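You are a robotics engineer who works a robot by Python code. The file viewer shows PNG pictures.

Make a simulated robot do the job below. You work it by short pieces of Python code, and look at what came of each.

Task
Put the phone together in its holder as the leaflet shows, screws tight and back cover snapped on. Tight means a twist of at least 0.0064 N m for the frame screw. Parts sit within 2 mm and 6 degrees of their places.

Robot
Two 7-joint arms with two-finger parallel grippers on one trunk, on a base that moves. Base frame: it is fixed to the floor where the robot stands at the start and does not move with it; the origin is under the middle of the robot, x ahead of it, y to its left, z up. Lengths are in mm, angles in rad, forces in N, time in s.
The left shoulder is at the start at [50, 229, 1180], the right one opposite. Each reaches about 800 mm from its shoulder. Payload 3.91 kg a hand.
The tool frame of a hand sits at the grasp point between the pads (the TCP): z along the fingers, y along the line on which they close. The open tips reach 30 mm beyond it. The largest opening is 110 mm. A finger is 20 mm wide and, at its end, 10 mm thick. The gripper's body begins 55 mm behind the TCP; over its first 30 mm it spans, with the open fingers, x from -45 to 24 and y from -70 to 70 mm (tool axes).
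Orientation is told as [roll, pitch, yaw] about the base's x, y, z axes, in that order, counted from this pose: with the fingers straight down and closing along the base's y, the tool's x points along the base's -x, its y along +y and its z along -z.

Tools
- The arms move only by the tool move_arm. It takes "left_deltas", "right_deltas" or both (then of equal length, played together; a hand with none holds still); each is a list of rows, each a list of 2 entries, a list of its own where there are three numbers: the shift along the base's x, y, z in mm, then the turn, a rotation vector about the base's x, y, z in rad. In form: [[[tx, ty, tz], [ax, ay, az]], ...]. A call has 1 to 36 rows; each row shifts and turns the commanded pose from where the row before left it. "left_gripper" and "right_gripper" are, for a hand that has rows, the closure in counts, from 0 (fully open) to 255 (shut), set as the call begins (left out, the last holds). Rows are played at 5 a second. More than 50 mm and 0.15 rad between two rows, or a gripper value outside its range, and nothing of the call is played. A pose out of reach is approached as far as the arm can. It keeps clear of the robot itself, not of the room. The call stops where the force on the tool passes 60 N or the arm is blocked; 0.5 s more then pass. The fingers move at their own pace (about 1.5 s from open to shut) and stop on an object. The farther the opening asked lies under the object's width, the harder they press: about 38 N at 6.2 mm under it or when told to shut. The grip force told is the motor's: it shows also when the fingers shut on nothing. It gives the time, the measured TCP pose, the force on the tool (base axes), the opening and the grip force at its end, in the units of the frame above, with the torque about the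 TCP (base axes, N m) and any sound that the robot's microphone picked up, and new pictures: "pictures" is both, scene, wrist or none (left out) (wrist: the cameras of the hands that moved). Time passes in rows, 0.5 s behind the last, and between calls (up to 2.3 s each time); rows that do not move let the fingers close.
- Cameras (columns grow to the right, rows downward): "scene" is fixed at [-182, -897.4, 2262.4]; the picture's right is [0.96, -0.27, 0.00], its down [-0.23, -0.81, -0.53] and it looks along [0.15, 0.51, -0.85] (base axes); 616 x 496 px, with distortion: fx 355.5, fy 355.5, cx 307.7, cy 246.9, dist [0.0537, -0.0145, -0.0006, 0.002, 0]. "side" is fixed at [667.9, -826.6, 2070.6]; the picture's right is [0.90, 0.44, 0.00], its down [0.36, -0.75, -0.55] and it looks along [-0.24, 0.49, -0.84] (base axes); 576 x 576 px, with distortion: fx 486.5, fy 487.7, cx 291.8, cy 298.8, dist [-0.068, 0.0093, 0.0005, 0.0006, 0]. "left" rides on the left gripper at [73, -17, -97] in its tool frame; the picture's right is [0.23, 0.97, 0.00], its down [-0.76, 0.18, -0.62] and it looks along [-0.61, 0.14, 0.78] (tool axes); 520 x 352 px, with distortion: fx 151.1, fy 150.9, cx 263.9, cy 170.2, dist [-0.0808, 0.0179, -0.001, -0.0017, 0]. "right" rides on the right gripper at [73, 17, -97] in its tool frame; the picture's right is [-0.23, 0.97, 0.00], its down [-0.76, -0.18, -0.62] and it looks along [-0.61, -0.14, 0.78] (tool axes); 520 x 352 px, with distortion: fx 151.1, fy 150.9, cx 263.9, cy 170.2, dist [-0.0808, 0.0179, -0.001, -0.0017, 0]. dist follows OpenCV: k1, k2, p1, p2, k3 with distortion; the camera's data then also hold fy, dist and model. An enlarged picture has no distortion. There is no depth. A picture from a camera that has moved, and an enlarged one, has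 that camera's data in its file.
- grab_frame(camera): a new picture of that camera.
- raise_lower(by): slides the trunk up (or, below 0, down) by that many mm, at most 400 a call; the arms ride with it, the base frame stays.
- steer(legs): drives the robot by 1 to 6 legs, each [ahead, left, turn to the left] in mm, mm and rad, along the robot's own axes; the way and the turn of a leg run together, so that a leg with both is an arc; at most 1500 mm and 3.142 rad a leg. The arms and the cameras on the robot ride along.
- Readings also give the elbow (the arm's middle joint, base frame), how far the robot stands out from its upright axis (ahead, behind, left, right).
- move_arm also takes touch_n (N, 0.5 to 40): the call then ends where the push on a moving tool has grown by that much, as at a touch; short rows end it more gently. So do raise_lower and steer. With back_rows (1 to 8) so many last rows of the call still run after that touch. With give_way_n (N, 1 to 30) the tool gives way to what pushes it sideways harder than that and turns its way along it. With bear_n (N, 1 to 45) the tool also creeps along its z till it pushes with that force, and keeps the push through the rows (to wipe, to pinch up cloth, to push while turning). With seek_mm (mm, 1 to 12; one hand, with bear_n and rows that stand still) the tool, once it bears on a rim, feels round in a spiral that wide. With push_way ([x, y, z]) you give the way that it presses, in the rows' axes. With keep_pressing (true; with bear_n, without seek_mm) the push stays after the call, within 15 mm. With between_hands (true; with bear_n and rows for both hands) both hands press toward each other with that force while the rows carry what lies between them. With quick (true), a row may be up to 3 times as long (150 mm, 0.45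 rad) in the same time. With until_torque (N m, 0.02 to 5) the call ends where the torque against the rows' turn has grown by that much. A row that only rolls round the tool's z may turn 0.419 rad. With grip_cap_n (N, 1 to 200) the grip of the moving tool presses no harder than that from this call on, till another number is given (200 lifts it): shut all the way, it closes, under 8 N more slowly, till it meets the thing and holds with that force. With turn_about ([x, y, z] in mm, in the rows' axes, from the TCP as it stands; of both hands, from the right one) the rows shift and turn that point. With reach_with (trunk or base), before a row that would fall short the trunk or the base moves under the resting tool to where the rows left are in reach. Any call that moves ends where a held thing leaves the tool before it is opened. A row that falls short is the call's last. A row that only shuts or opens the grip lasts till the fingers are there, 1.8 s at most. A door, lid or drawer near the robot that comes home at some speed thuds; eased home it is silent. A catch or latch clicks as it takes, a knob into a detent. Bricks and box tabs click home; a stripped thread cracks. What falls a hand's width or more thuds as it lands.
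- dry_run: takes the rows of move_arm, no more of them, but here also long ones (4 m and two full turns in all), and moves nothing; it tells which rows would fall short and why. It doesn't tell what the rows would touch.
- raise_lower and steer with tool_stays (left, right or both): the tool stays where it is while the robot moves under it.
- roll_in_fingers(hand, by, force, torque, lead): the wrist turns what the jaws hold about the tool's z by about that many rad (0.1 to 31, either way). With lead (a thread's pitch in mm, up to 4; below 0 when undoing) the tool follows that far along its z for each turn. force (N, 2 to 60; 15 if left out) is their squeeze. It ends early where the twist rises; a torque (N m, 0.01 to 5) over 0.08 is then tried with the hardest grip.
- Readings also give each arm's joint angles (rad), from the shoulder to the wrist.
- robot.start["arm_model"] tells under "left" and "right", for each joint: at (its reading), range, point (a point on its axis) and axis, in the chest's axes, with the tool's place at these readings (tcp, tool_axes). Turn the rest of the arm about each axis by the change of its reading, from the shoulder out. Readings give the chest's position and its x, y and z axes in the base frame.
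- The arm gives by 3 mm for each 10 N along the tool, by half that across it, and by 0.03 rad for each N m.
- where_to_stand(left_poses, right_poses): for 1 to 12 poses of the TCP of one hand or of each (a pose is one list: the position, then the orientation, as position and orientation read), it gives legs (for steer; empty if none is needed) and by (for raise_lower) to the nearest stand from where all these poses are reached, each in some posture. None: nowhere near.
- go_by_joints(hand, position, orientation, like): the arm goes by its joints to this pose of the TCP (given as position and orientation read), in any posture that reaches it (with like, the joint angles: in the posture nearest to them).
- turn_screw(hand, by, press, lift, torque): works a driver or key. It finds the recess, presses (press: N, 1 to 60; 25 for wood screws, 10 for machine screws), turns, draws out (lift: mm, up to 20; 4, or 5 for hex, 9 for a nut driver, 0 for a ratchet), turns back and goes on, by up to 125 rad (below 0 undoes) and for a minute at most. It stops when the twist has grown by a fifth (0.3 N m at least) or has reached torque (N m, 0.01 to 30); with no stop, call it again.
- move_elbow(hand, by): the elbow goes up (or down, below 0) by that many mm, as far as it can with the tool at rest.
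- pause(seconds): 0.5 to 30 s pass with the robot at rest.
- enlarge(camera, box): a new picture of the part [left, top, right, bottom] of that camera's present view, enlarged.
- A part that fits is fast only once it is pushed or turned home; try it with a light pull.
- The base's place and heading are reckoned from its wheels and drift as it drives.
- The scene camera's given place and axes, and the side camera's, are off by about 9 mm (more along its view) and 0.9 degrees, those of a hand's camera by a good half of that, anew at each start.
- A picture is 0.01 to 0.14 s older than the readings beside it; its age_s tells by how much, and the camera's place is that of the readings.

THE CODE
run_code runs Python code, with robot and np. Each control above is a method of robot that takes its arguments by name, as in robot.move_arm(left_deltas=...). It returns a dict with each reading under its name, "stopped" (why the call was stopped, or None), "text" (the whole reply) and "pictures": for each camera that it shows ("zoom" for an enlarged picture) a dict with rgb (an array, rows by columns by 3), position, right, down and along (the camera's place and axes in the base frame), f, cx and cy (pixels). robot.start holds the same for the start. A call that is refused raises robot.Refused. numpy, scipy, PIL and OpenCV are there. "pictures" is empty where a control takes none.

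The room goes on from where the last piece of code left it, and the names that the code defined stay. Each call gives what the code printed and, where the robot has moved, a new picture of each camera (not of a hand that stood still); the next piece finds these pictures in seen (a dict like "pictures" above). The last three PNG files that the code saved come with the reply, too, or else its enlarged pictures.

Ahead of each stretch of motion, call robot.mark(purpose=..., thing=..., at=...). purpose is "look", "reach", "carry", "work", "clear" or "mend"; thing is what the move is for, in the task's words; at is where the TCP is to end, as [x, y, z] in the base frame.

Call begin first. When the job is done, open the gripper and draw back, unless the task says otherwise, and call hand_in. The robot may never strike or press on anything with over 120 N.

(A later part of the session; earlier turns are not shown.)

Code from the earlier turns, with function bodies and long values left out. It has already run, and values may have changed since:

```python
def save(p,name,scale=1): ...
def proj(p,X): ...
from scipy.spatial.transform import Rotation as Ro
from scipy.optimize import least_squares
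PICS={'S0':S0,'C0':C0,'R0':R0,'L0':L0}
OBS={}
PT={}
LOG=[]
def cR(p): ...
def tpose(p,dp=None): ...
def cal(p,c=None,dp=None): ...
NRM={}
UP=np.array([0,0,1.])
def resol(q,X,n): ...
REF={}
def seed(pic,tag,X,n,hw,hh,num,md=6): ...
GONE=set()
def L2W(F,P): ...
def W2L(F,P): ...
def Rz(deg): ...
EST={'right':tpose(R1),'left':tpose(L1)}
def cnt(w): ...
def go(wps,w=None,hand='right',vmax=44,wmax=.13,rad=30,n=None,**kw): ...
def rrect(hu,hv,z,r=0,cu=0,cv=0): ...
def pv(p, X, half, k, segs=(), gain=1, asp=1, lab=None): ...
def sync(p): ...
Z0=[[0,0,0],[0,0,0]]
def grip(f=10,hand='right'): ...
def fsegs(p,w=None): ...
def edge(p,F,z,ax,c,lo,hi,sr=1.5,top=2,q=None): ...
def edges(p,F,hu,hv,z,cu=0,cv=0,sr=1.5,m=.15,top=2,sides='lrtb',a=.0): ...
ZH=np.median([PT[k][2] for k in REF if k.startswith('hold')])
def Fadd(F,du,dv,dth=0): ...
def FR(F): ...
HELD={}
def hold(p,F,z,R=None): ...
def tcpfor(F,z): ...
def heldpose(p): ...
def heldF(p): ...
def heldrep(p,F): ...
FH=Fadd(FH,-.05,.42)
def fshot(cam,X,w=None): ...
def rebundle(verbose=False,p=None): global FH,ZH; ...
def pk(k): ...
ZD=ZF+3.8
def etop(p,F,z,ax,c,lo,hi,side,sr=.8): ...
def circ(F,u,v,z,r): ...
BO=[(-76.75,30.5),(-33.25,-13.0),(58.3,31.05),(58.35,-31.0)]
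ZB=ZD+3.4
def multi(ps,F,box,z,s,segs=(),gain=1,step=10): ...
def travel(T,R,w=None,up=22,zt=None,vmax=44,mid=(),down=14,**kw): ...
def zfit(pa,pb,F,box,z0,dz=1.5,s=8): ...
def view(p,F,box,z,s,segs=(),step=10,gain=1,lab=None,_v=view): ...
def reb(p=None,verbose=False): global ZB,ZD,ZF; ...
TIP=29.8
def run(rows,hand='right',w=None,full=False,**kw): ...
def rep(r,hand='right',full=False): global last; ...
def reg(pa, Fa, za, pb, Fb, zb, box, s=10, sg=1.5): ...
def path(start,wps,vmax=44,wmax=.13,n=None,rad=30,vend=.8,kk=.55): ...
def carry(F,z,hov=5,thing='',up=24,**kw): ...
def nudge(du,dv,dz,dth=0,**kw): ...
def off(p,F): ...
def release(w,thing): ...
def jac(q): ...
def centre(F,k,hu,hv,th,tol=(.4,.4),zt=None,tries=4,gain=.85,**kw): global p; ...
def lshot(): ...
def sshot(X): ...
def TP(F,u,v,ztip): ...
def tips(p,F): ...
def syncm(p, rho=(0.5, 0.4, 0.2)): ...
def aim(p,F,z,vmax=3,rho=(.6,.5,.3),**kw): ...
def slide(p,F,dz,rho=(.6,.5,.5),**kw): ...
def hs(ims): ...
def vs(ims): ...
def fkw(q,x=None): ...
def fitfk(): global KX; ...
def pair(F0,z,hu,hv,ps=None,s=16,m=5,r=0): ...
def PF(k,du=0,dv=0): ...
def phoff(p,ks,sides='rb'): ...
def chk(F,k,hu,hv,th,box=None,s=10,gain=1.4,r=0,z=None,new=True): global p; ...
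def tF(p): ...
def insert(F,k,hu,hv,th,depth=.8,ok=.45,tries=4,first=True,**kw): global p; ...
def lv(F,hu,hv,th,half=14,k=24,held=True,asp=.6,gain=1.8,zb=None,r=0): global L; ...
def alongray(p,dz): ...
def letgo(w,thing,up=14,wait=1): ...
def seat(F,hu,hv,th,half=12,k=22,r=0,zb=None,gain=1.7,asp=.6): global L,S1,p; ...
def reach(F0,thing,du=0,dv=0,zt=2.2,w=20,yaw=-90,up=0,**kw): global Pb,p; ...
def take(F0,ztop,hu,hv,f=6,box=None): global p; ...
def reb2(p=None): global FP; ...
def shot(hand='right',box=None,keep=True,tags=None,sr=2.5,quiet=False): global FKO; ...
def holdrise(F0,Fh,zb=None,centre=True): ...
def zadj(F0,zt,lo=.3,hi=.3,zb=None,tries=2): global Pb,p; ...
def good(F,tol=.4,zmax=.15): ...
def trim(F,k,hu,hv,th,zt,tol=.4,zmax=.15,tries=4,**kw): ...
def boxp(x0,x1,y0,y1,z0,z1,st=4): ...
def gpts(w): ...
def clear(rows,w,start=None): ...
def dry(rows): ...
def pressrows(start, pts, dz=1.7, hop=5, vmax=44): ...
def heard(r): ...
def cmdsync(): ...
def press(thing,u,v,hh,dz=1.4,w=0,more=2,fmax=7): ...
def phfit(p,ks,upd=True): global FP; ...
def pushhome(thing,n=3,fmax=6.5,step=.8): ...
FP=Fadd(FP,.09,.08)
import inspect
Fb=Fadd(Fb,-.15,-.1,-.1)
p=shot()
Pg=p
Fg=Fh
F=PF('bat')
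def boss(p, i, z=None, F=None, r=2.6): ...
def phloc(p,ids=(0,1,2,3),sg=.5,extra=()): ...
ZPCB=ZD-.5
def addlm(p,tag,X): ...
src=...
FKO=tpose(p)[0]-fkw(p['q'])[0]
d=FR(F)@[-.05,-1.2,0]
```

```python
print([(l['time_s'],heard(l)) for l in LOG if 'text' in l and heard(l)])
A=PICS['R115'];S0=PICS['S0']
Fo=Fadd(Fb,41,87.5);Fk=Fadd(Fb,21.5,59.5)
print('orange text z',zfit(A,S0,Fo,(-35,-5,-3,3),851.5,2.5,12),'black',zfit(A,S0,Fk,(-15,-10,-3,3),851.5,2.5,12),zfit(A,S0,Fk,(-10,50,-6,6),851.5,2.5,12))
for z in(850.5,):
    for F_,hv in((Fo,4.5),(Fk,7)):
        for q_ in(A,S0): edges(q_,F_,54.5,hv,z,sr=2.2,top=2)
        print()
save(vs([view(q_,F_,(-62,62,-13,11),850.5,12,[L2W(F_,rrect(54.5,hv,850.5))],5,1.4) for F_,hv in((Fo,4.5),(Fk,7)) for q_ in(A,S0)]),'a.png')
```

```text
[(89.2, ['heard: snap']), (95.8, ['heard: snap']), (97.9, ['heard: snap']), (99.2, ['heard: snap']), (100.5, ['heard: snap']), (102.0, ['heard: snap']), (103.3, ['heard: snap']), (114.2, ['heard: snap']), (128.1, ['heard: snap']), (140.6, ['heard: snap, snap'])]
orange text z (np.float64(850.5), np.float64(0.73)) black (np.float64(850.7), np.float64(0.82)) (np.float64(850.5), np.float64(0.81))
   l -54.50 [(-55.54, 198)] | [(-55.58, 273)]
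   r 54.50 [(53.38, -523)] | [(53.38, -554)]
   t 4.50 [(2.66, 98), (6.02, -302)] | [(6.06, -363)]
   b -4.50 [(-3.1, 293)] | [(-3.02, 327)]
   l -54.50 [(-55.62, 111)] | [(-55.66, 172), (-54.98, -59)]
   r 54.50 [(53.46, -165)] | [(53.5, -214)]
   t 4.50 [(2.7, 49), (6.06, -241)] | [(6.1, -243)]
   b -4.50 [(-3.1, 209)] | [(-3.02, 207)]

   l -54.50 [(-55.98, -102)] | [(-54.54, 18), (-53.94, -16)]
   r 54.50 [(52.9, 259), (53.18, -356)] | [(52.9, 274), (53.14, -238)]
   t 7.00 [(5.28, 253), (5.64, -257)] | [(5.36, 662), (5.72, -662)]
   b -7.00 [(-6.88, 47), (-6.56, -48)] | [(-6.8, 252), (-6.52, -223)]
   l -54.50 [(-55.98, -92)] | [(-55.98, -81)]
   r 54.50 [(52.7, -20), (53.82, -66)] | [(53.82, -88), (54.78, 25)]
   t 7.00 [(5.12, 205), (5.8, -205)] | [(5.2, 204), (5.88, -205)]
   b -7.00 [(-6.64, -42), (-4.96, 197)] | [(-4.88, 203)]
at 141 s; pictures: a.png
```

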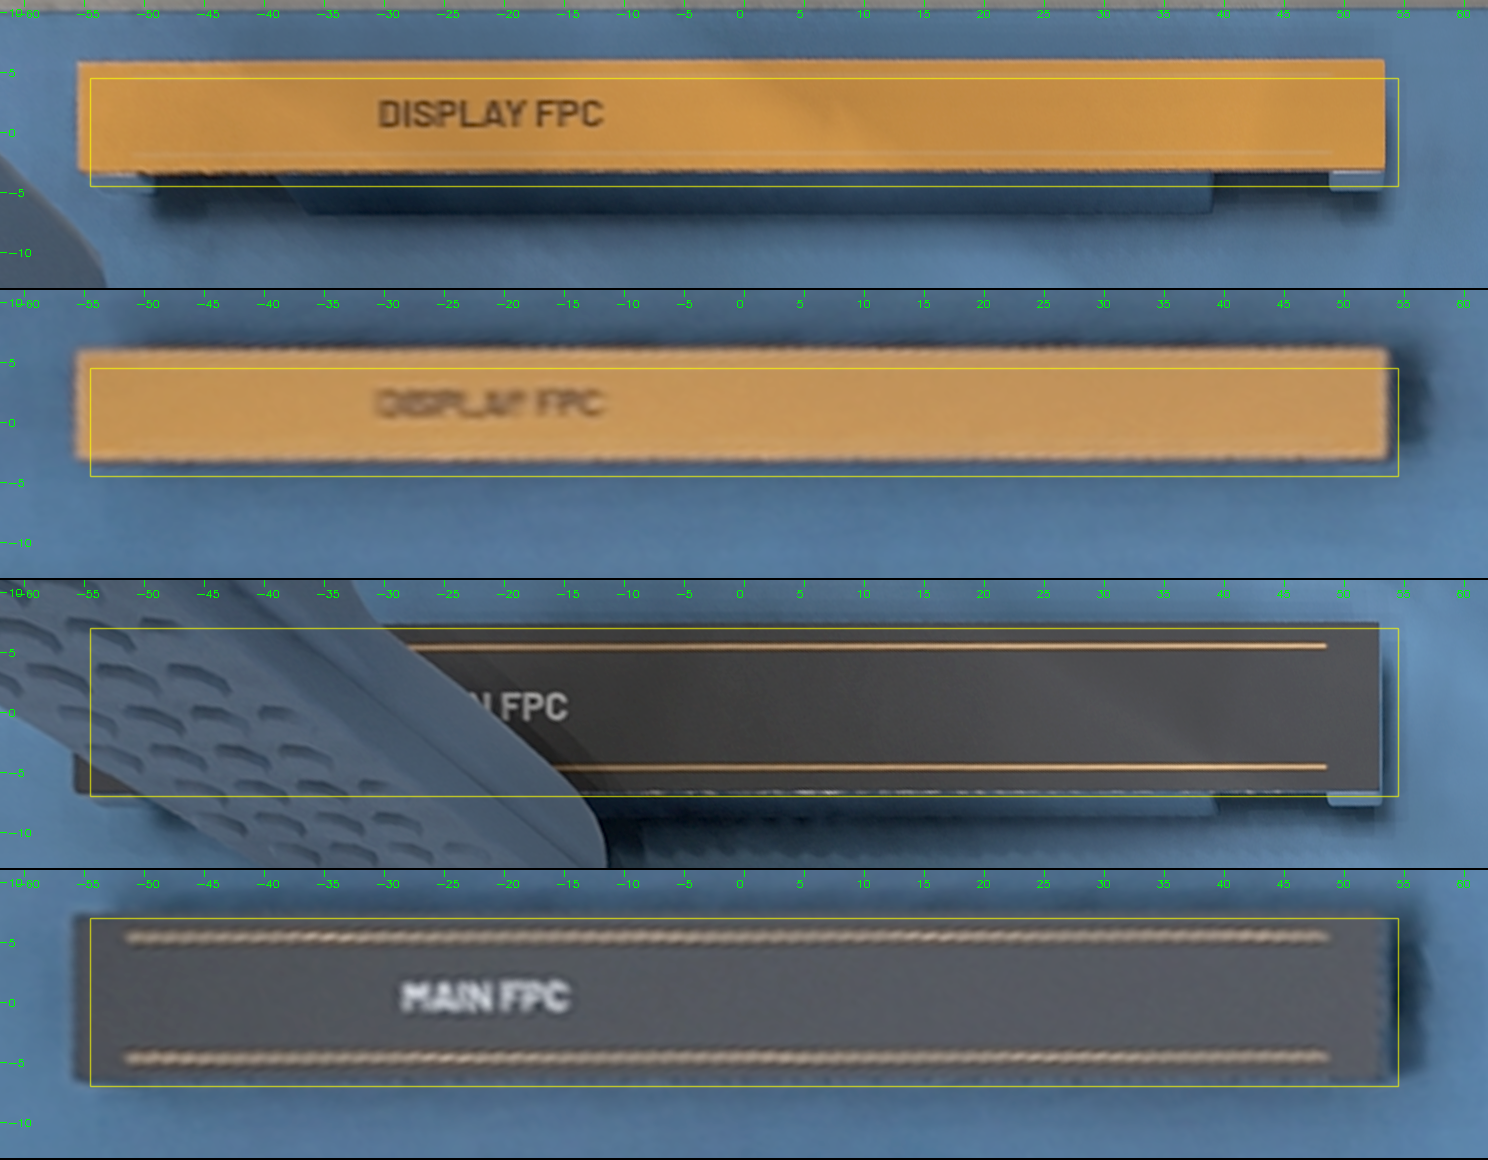

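```python
Fo=Fadd(Fo,-1.09,1.49,.05);Fk=Fadd(Fk,-1.54,.48,.08)
print(Fo,Fk,'wall room',[876.5-.047*(F_[1]+345)-F_[0] for F_ in(Fo,Fk)])
for F_,hv in((Fo,4.5),(Fk,7)):
    C=W2L(F_,cal(A)['position'])[0];print('cam',C);H=C[2]-850.5
    e=edge(A,F_,850.5,'v',-hv-1.5,50.5,54,1.5,3);print('plug',e,[round(H*((-hv-C[1])/(x[0]-C[1])-1),2) for x in e])
    e=edge(A,F_,850.5,'v',-hv-3,20,36,2,3);print('stand',e,[round(C[1]+(x[0]-C[1])*(H+8.4)/H,2) for x in e])
    print('plug u',edge(A,F_,850.5,'u',52.3,-hv-1,-hv-.4,3,3))
ims=[view(A,F_,(36,60,-13,9),850.5,30,(),2,1.6) for F_ in(Fo,Fk)]
ims2=[view(p,FP,(-44,-22,-10,30),ZD+.3,18,(),2,1.5),view(p,FP,(60,84,-10,30),ZD+.3,18,(),2,1.5),view(PICS['R113'],FP,(60,84,-10,30),ZD+.3,18,(),2,1.5)]
save(vs([hs(ims),hs(ims2)]),'a.png')
for z in(ZD+.1,ZD+.3,ZD+.5):
  print('z',z-ZD)
  for q_ in(PICS['R118'],PICS['R113']):
    print('  sub long',edge(q_,FP,z,'u',68.3,16,24,3,6),'| short',edge(q_,FP,z,'u',68.3,-3,1,3,6))
```

```text
[np.float64(849.3602638002723), np.float64(-342.01466815945474), 2.65] [np.float64(819.475135957465), np.float64(-323.40118557775963), 2.68] wall room [np.float64(26.999425603222107), np.float64(56.00971976468975)]
cam [  44.29 -105.18  978.65]
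plug [(-6.38, 317), (-4.98, 353), (-4.7, -378)] [np.float64(2.44), np.float64(0.61), np.float64(0.26)]
stand [(-9.06, -45), (-8.38, -63), (-8.06, 22)] [np.float64(-2.76), np.float64(-2.03), np.float64(-1.69)]
plug u [(49.82, 371), (54.38, -124)]
cam [ 64.22 -76.22 978.65]
plug [(-8.32, 406), (-7.4, 187), (-7.12, -444)] [np.float64(2.49), np.float64(0.74), np.float64(0.22)]
stand [(-10.52, -29), (-10.04, -36), (-9.12, 58)] [np.float64(-6.21), np.float64(-5.7), np.float64(-4.72)]
plug u [(50.14, 470), (54.66, -237)]
z 0.10000000000002274
  sub long [(67.62, 579), (68.78, -757), (70.54, -311), (70.82, 360)] | short [(67.66, 783), (68.82, -1044), (70.58, -337), (70.86, 316)]
  sub long [(65.62, -244), (66.06, 253), (67.7, 746), (68.1, -469), (69.26, -215)] | short [(65.7, -188), (66.1, 203), (67.78, 700), (68.14, -522), (69.38, -218)]
z 0.2999999999999545
  sub long [(67.66, 578), (68.82, -756), (70.58, -311), (70.86, 361)] | short [(67.74, 781), (68.86, -1042), (70.62, -336), (70.9, 317)]
  sub long [(65.5, -244), (65.94, 254), (67.58, 740), (67.98, -471), (69.18, -215)] | short [(65.58, -189), (66.02, 203), (67.66, 707), (68.02, -518), (69.26, -217)]
z 0.5
  sub long [(67.7, 577), (68.86, -753), (70.62, -312), (70.9, 362)] | short [(67.78, 786), (68.9, -1039), (70.66, -336), (70.94, 317)]
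  sub long [(65.42, -244), (65.86, 253), (67.5, 745), (67.86, -470), (69.06, -216)] | short [(65.46, -188), (65.9, 204), (67.54, 705), (67.94, -518), (69.18, -218)]
at 141 s; pictures: a.png
```

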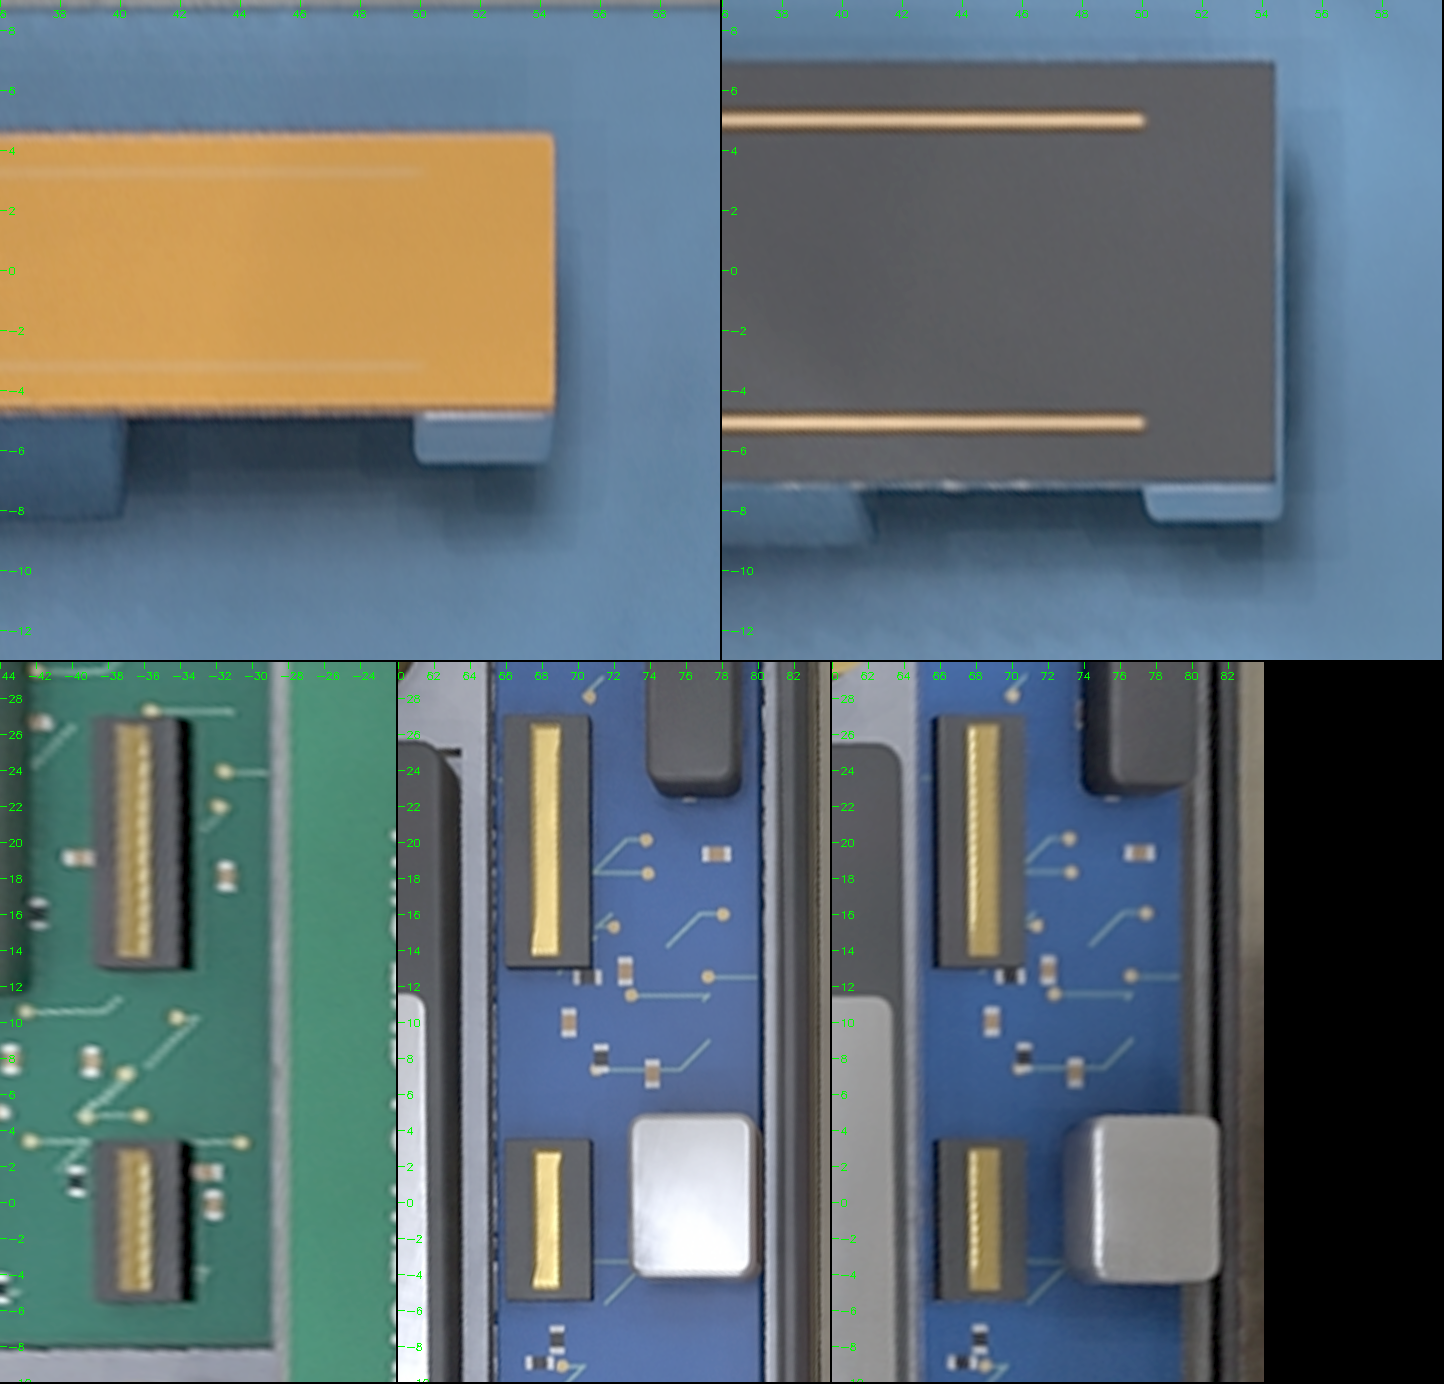

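```python
letgo(72,'battery',up=14)
p=shot();Fbat=PF('bat');Fx=reg(Pg,Fg,854.5,p,Fbat,ZD+2.9,(-30,36,-24,24),s=8,sg=2);print('battery in pocket',W2L(Fbat,[Fx[0],Fx[1],0])[0][:2],Fx[2]-Fbat[2]);Pbat=p
def lean(F,au,av=0): return Ro.from_rotvec(FR(F)@np.radians([au,av,0])).as_matrix()
def tipT(F,u,v,z,R): return L2W(F,[u,v,z])[0]-R[:,2]*TIP
Rk=lean(Fk,3)@Rz(Fk[2]-270);T=tipT(Fk,0,-1.2,848.9,Rk);syncm(p,(0,0,0));T0=EST['right'][0];print(Rk[:,2],T)
rows=path(EST['right'],[([600,-305,T0[2]+6],None),([T[0]-3,T[1],T[2]+22],Rk),(T,None)],rad=25);clear(rows,20)
save(view(p,FP,(-100,100,-50,50),ZD+2.9,6,[L2W(Fbat,rrect(38.7,31.75,ZD+2.9))],10,1.3),'a.png')
```

```text
t 142.2 pos [559.0, -246.0, 900.6] F [-0.9, 0.4, 0.2] M [-0.02, -0.02, 0.01] w 71.5 g 0.0
R120 n 31 med 0.56 TCP [ 559.59 -245.49  900.67] -fk [ 0.25 -0.48  0.38] vs aim [-0.54 -0.78 -1.87] e [ 0.97  0.07 -2.29]
reg [-0.12  0.19 -0.33] ncc 0.98
battery in pocket [-0.12  0.19] -0.33131742560633404
[ 0.05  0.   -1.  ] [ 816.72 -323.53  878.66]
12 rows; clearance {'leaflet': (30.9, 7), 'wall': (6.7, 11), 'driver': (144.8, 6), 'table': (4.9, 11)}
at 142 s; pictures: scene, right, side, a.png
```

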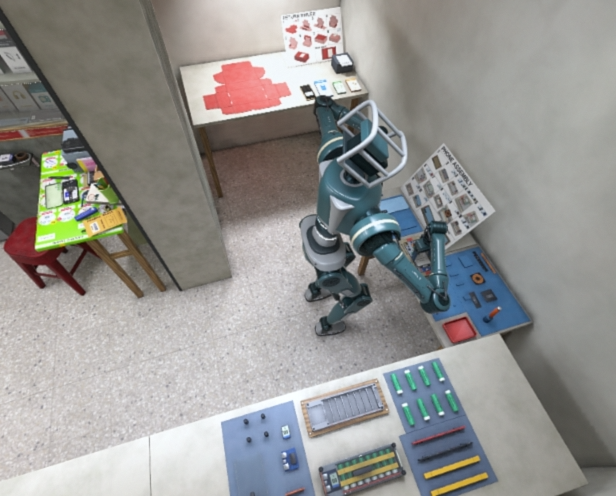

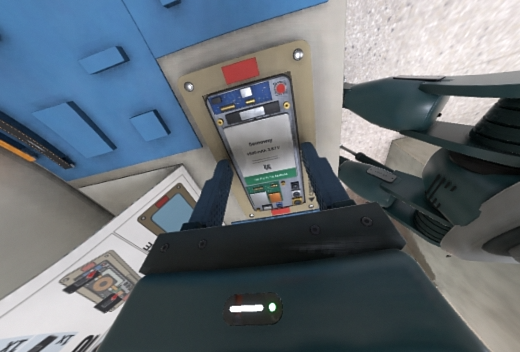

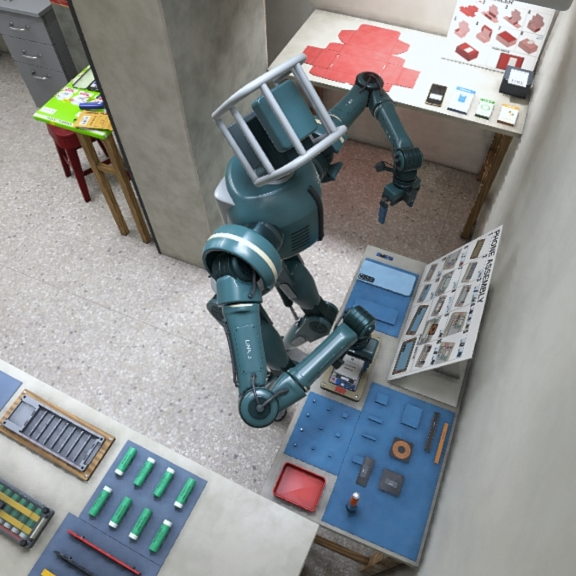

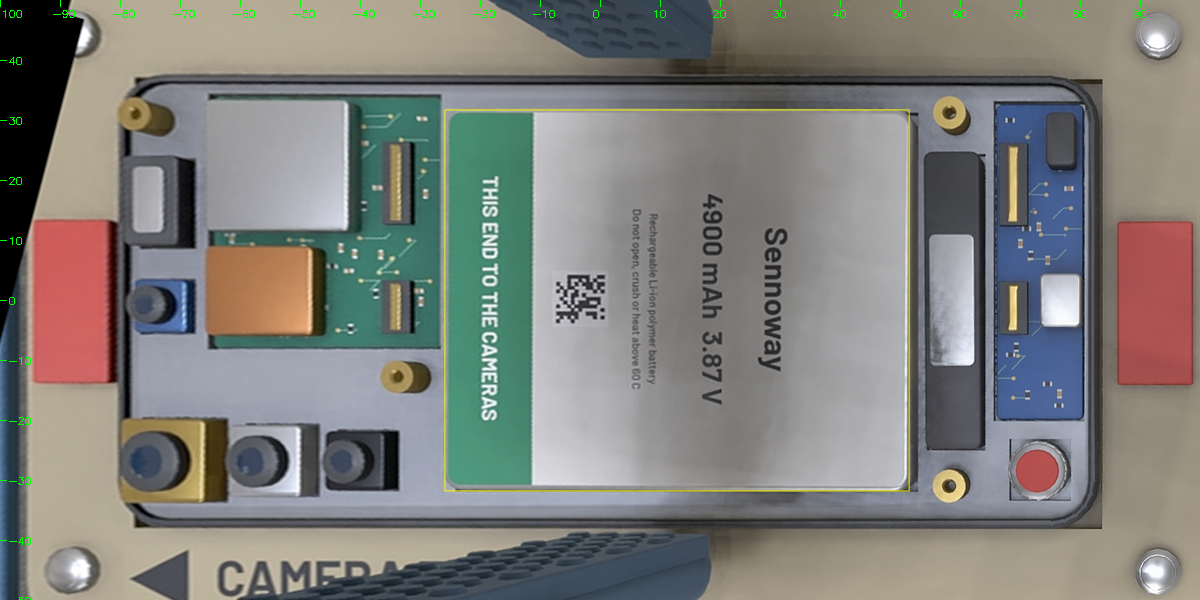

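```python
HR=[k for k in REF if k.startswith('ph_')][-4:]
def phupd(p,upd=True):
    # joint fit: hand pose on fixed landmarks, frame shift on the phone's landmarks
    global FP
    n=p['name'];ks=[k for k in REF if (k,n) in OBS];isp=np.array([k[:2]=='ph' and k not in HR for k in ks]);X=np.array([PT[k] for k in ks]);uv=np.array([OBS[(k,n)] for k in ks]);d0=p['dp'].copy();Lc=W2L(FP,X)
    def f(x):
        Y=np.where(isp[:,None],L2W(Fadd(FP,*x[6:]),Lc),X);e=(proj(cal(p,None,x[:6]),Y)-uv)/.45;w=1/np.sqrt(1+(e**2).sum(1)/4)
        return np.r_[(e*w[:,None]**.75).ravel(),(x[:6]-d0)/np.array([.4,.4,.4,.0007,.0007,.0009]),x[6:]/[.5,.5,.4]]
    s=least_squares(f,np.r_[d0,0,0,0],x_scale=[1,1,1,.005,.005,.005,1,1,1]);x=s.x;p['dp']=x[:6]
    print('phone lm',isp.sum(),'fixed',(~isp).sum(),'hand',x[:3]-d0[:3],'frame moved',x[6:],'med',np.median(np.linalg.norm(s.fun[:2*len(ks)].reshape(-1,2),axis=1)*.45).round(2))
    if upd:
        allk=[k for k in REF if k[:2]=='ph' and k not in HR];Fn=Fadd(FP,*x[6:])
        for k in allk: PT[k]=L2W(Fn,W2L(FP,PT[k]))[0]
        FP=Fn;print('frame in holder',W2L(FH,[FP[0],FP[1],0])[0][:2],round(FP[2]-FH[2],2))
phupd(p);print([boss(p,i,r=2.68)[0] for i in range(4)])
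Fbat=PF('bat');Fx=reg(Pg,Fg,854.5,p,Fbat,ZD+2.9,(-30,36,-24,24),s=8,sg=2)
for z in(2.3,2.6,2.9,3.2): reg(Pg,Fg,854.45,p,Fx,ZD+z,(-36,36,-24,24),s=8,sg=1)
```

```text
phone lm 12 fixed 19 hand [ 0.13  0.25 -0.03] frame moved [-0.28  0.33 -0.04] med 0.25
frame in holder [ 0.2  -0.06] -0.06
[array([-0.28,  0.04]), array([-0.08, -0.03]), array([0., 0.]), array([0.05, 0.04])]
reg [-0.04  0.01 -0.2 ] ncc 0.98
reg [-0.39  0.07 -0.  ] ncc 0.89
reg [-0.18  0.03  0.  ] ncc 0.94
reg [ 0.03 -0.01  0.01] ncc 0.97
reg [ 0.24 -0.05  0.01] ncc 0.99
at 142 s; pictures: none, as the robot has not moved
```

```python
EM=np.array([1.4,1.05,-.7]);syncm(p,(0,0,0));T0=EST['right'][0]
rows=path(EST['right'],[([600,-305,T0[2]+6],None),([T[0]-3,T[1],T[2]+22],Rk),(T,None)],rad=25);clear(rows,20)
robot.mark(purpose='reach',thing='MAIN FPC',at=T.tolist());run(rows,w=21);p=shot();Pb=p
def tipl(p,F): T,R=tpose(p);o=W2L(F,T+R[:,2]*TIP)[0];print('tip centre',o,'lean about u,v',np.degrees(np.cross([0,0,-1],FR(F).T@R[:,2]))[:2],'yaw diff %.2f'%(((tF(p)[2]-F[2])+45)%90-45));return o
tipl(p,Fk);edges(p,Fk,54.5,7,850.5)
save(view(p,Fk,(-62,62,-22,55),850.5,11,[L2W(Fk,rrect(54.5,7,850.5)),L2W(Fo,rrect(54.5,4.5,850.5))]+fsegs(p),5,1.4),'a.png')
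```

```text
12 rows; clearance {'leaflet': (30.9, 7), 'wall': (6.7, 11), 'driver': (144.7, 6), 'table': (4.9, 11)}
t 145.1 pos [815.4, -323.3, 879.2] F [0.3, 0.4, 0.5] M [0.03, 0.0, 0.01] w 31.9 g 0.0
R121 n 5 med 0.19 TCP [ 816.1  -323.04  878.59] -fk [ 0.09  0.49 -0.16] vs aim [-0.62  0.49 -0.07] e [ 0.78  1.54 -0.77]
tip centre [ -0.45  -1.85 848.83] lean about u,v [ 2.9  -0.13] yaw diff 0.09
   l -54.50 [(-54.2, -272)] | [(-54.2, -260)]
   r 54.50 [(54.6, 279), (55.08, -362)] | [(54.56, 221), (55.08, -331)]
   t 7.00 [(5.58, 80), (7.02, 91)] | [(5.5, 68), (7.02, -136)]
   b -7.00 [(-6.94, -180), (-5.58, -92)] | [(-7.1, 219), (-6.82, -157)]
at 145 s; pictures: scene, right, side, a.png
```

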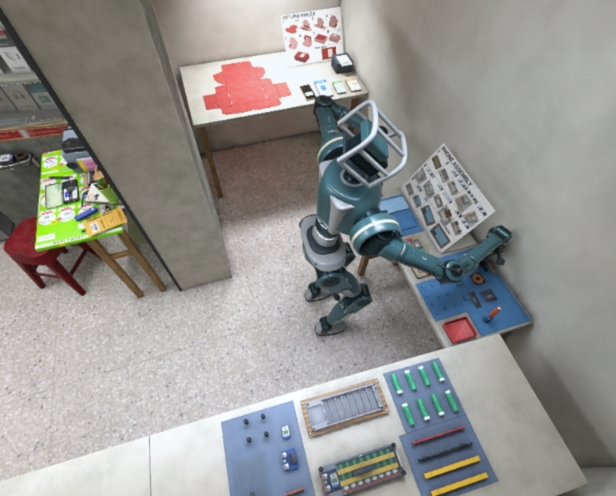

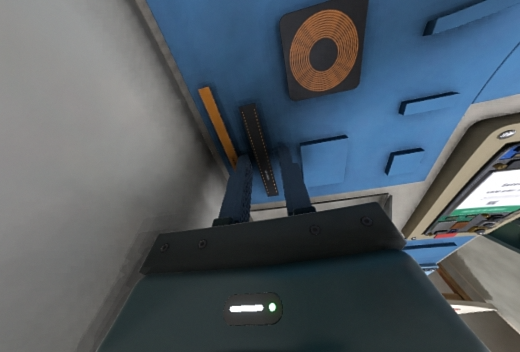

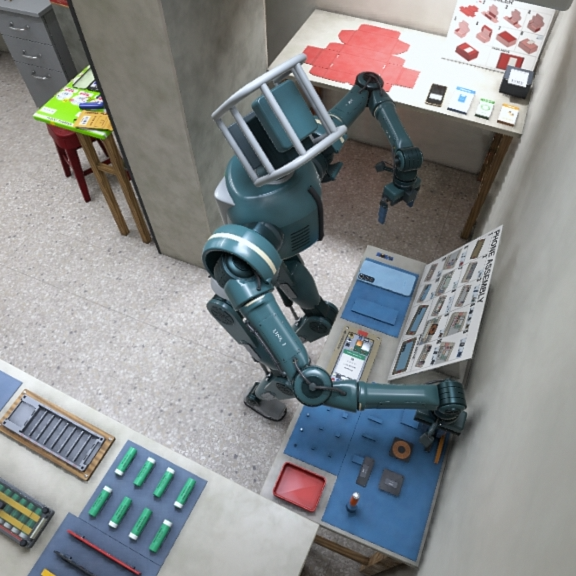

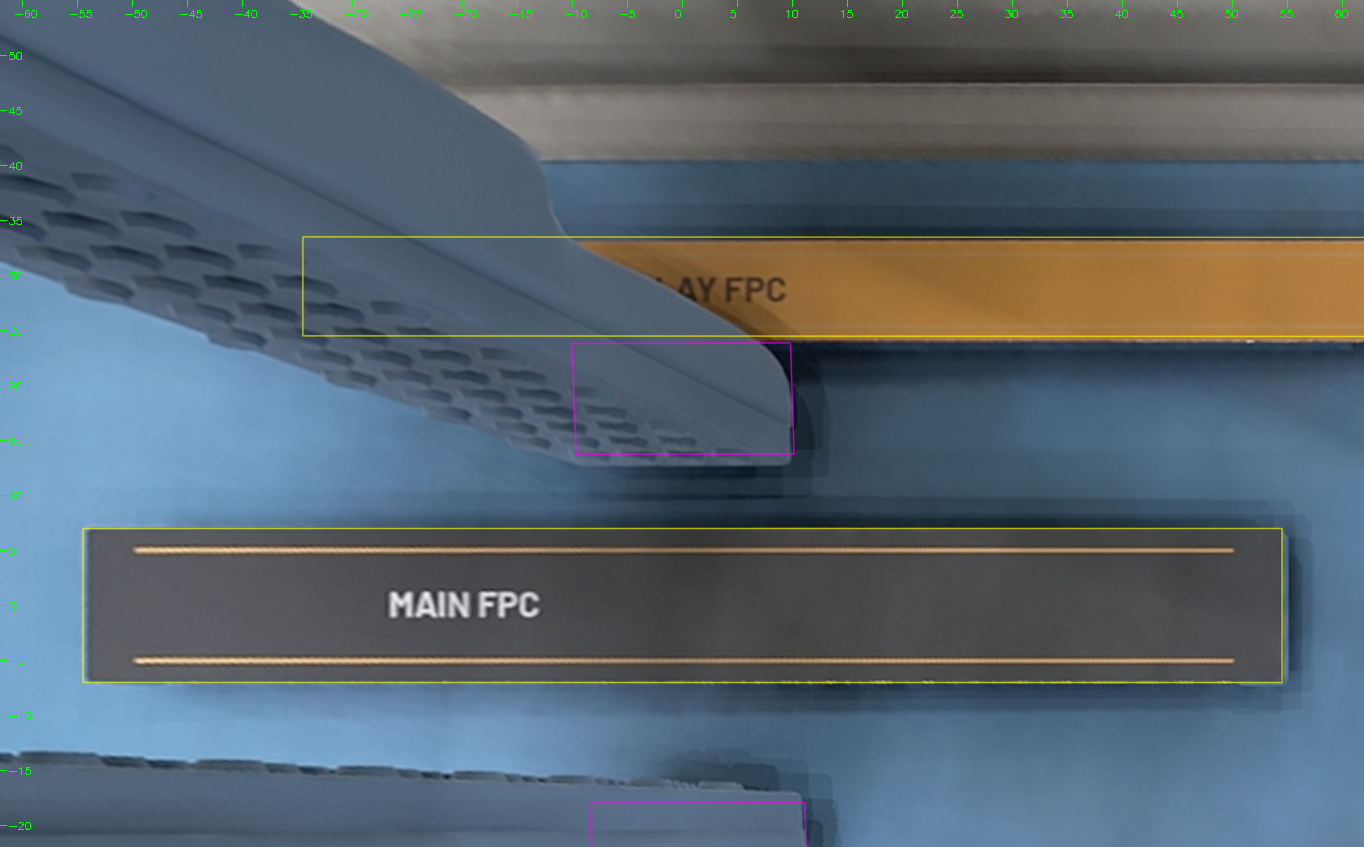

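```python
GONE.add('fpc');Fk=Fadd(Fk,.2,0);sync(p)
run([[(FR(Fk)@[0,1.0,0]).tolist(),[0,0,0]],Z0,Z0],w=0,grip_cap_n=5)
p=shot();o=tipl(p,Fk)
def fpcfit(p,F,z,hv,lines=None,hu=54.45):
    # pose of a flat cable from its long edges and ends
    A_=[];b=[]
    for lo,hi in((-48,-36),(-36,-24),(22,35),(35,48)):
        for sd in(1,-1):
            c=sd*(lines or hv);e=edge(p,F,z,'v',c,lo,hi,1.3,2 if lines else 1)
            if not e or max(abs(x[1]) for x in e)<60 or (lines and len(e)<2): continue
            A_.append([1,(lo+hi)/2*np.pi/180]);b.append(np.mean([x[0] for x in e])-c)
    s=least_squares(lambda x:(np.array(A_)@x-b)/.08,[0,0],loss='cauchy');F=Fadd(F,0,*s.x)
    print('fit v,th',s.x,'res',(np.array(A_)@s.x-b).round(2),'ends',edge(p,F,z,'u',-hu,-hv+1,hv-1,2,2),edge(p,F,z,'u',hu,-hv+1,hv-1,2,2));return F
Fh=fpcfit(p,Fadd(Fk,0,o[1]),850.5,7,5.05);tipl(p,Fh)
save(view(p,Fh,(-62,62,-22,40),850.5,11,[L2W(Fh,rrect(54.5,7,850.5)),L2W(Fo,rrect(54.5,4.5,850.5))]+fsegs(p),5,1.4),'a.png')
```

```text
t 147.2 pos [817.0, -323.7, 879.1] F [0.39, -0.17, -0.41] M [-0.01, -0.01, 0.0] w 13.6 g 4.5
R122 n 5 med 0.46 TCP [ 818.02 -323.    878.  ] -fk [0.72 0.72 0.12] vs aim [ 0.92 -0.   -0.59] e [ 1.7   1.53 -1.36]
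tip centre [ -0.61   0.05 848.24] lean about u,v [ 2.85 -0.11] yaw diff 0.08
fit v,th [-0.32  0.14] res [-0.    0.01  0.02 -0.04  0.03 -0.03] ends [(-54.17, -75)] [(54.53, 261), (55.05, -355)]
tip centre [ -0.61   0.33 848.24] lean about u,v [ 2.85 -0.12] yaw diff -0.06
at 147 s; pictures: scene, right, side, a.png
```

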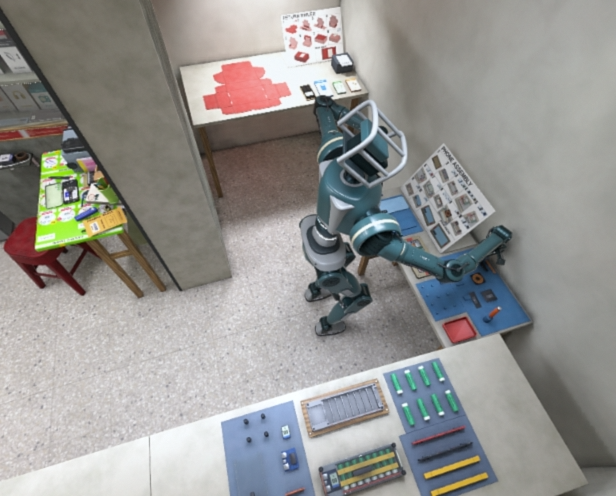

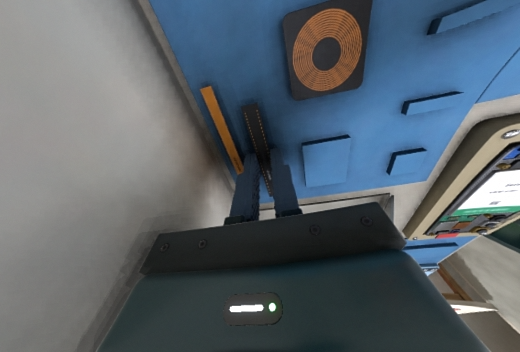

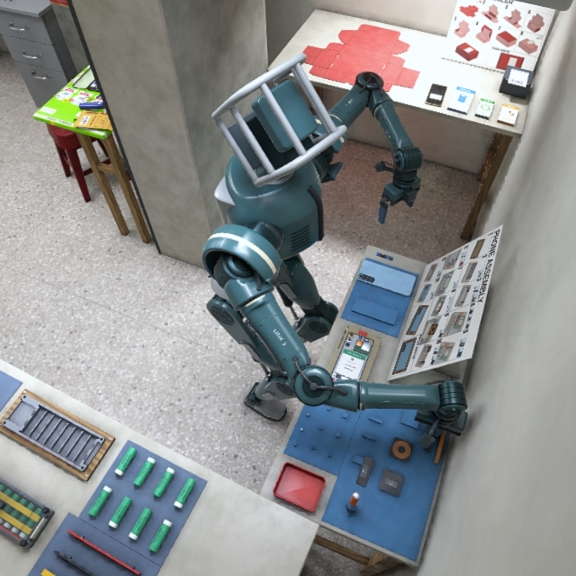

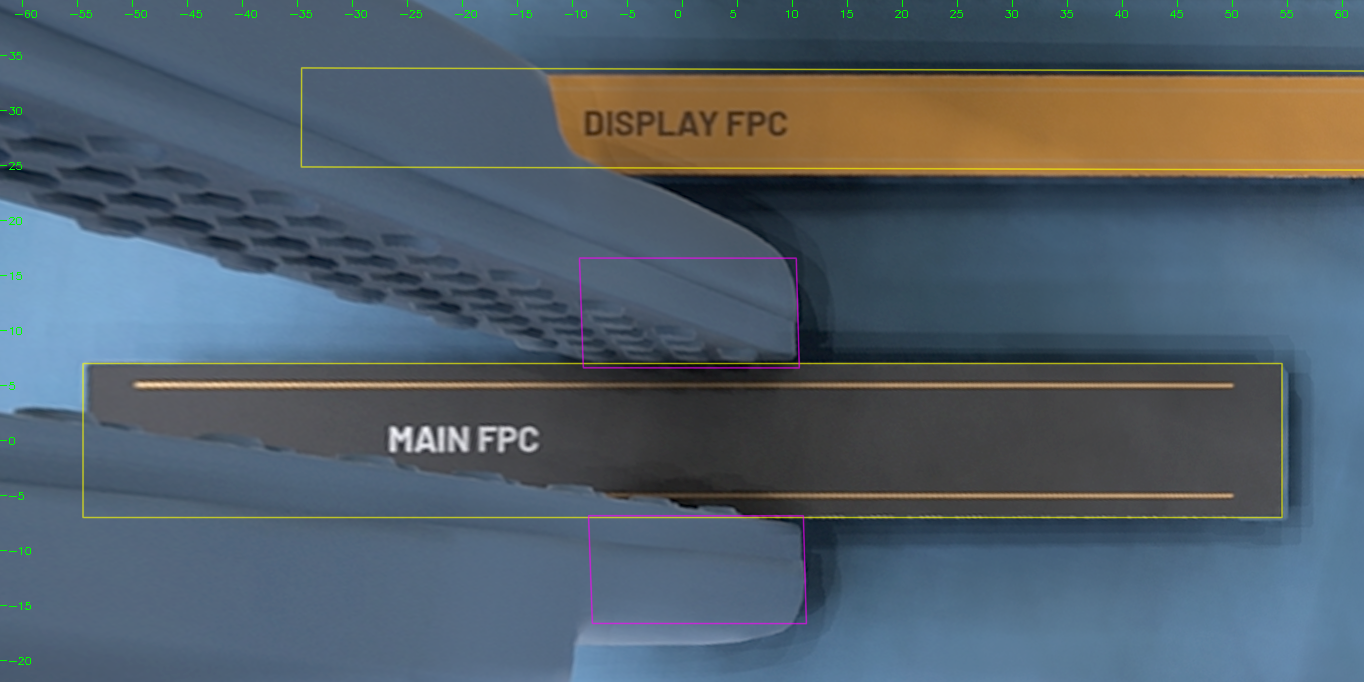

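```python
Fh=fpcfit(p,Fh,850.25,7,5.05)
e1=edge(p,Fh,850.25,'u',-54.4,2.5,6,2,1)[0][0];e2=edge(p,Fh,850.25,'u',54.4,-5,5,2,2)[0][0];print(e1,e2);Fh=Fadd(Fh,(e1+e2)/2,0)
hold(p,Fh,850.25);print(HELD['t']);sync(p);Pg=p;Fg=Fh
F=Fadd(FP,15.95,20.05)
def tcpv(F,ztip,yaw):
    # upright hand, the held part over F
    R=Rz(yaw);Rp=R@HELD['R'];R=Rz(yaw+F[2]-np.degrees(np.arctan2(Rp[1,1],Rp[0,1])));d=R@HELD['t'];return np.array([F[0]-d[0],F[1]-d[1],ztip+TIP]),R
syncm(p,(0,0,0));T,R=tcpv(F,ZD+4.8,F[2]-270);T0=EST['right'][0]
rows=path(EST['right'],[(T0+[-2,0,24],None),([612,-305,T0[2]+30],R),([T[0],T[1],T[2]+12],None),(T,None)],rad=25,vmax=40);clear(rows,14)
robot.mark(purpose='carry',thing='MAIN FPC',at=(T-[0,0,1]).tolist());run(rows)
def fchk(F,hv,lines=None,new=True,fit=True):
    global p
    if new: p=shot();phupd(p)
    Fh,zh=heldF(p);heldrep(p,F);print('top %.2f tips %.2f over deck'%(zh-ZD,tpose(p)[0][2]-TIP-ZD))
    if fit: Fx=fpcfit(p,Fh,zh,hv,lines);print('seen',W2L(F,[Fx[0],Fx[1],0])[0][:2],Fx[2]-F[2])
    save(view(p,F,(-66,66,-hv-18,hv+14),zh,11,[(L2W(F,rrect(54.5,hv,zh)),(0,255,255)),L2W(Fh,rrect(54.5,hv,zh))],5,1.4),'a.png')
fchk(F,7,5.05)
```

```text
fit v,th [ 0.05 -0.01] res [ 0.   -0.    0.01 -0.01  0.02 -0.02] ends [(-54.45, -75)] [(54.49, 259), (55.01, -357)]
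-54.48 54.48
[ 0.62  0.17 27.78]
13 rows; clearance {'leaflet': (30.4, 2), 'wall': (5.6, 0), 'driver': (145.7, 3), 'table': (6.8, 0)}
t 150.0 pos [580.2, -245.7, 892.9] F [0.1, 0.3, -0.7] M [-0.03, -0.01, -0.01] w 13.6 g 4.8
R123 n 35 med 0.18 TCP [ 581.2  -245.44  893.16] -fk [-0.16  0.13  0.02] vs aim [ 0.44 -0.33  0.58] e [ 1.84  0.72 -0.12]
phone lm 8 fixed 27 hand [ 0.03 -0.02  0.01] frame moved [ 0.01  0.07 -0.01] med 0.19
frame in holder [0.21 0.01] -0.07
held part in target frame [  0.25   0.51 865.38] turn about u,v,z [-2.73  0.34  0.08]
top 7.41 tips 5.38 over deck
fit v,th [-0.02 -0.05] res [-0.    0.01  0.06 -0.06  0.09 -0.07] ends [(-54.61, -105)] [(55.05, -330), (56.21, 193)]
seen [0.25 0.49] 0.043824754146989164
at 150 s; pictures: scene, right, side, a.png
```

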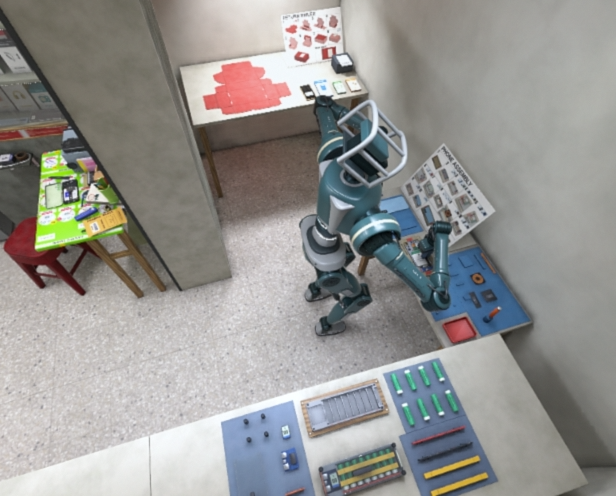

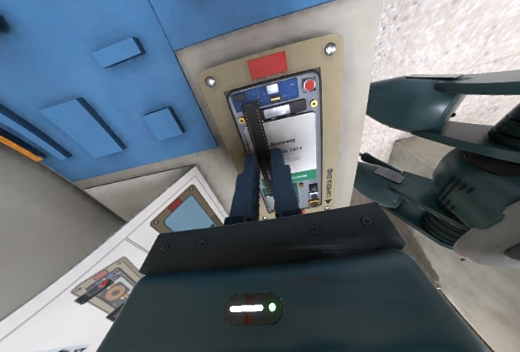

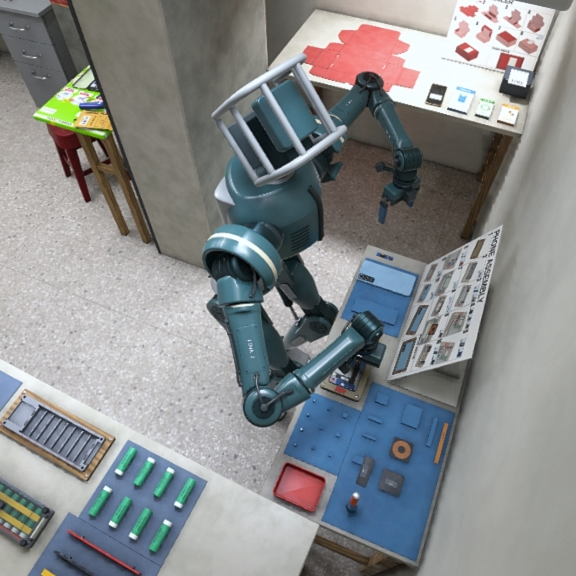

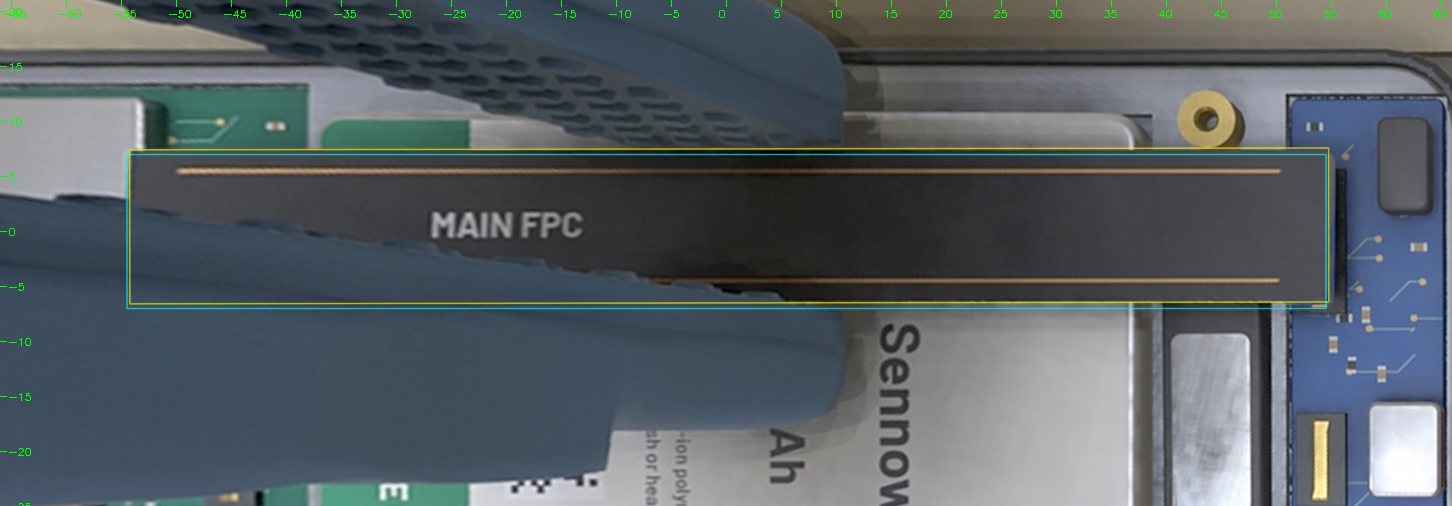

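```python
def settle(F,ztip,rho=(.6,.6,.5),**kw):
    syncm(p,rho);T0,R0_=EST['right'];o=W2L(F,T0+R0_@HELD['t'])[0];dz=ztip-(T0[2]-TIP)
    return run([[(FR(F)@[-o[0],-o[1],.35*dz]).tolist(),[0,0,0]],[[0,0,.4*dz],[0,0,0]],[[0,0,.25*dz],[0,0,0]],Z0],**kw)
settle(F,ZD+3.55);fchk(F,7,5.05)
```

```text
t 150.9 pos [580.6, -246.7, 891.3] F [0.1, 0.3, 0.2] M [0.0, -0.03, 0.0] w 13.6 g 4.5
R124 n 36 med 0.17 TCP [ 581.22 -245.52  891.13] -fk [0.28 0.25 0.19] vs aim [ 0.52 -0.29 -0.2 ] e [ 2.2   0.55 -0.61]
phone lm 8 fixed 28 hand [-0.01  0.05 -0.03] frame moved [-0.06  0.02 -0.  ] med 0.18
frame in holder [0.15 0.03] -0.08
held part in target frame [  0.3    0.48 863.31] turn about u,v,z [-2.76  0.26  0.1 ]
top 5.34 tips 3.31 over deck
fit v,th [-0.03 -0.03] res [-0.01  0.01  0.06 -0.08  0.07 -0.07] ends [(-56.17, 91), (-55.57, -173)] [(55.05, -278), (55.61, 180)]
seen [0.3  0.45] 0.08200419684133653
at 151 s; pictures: scene, side, a.png
```

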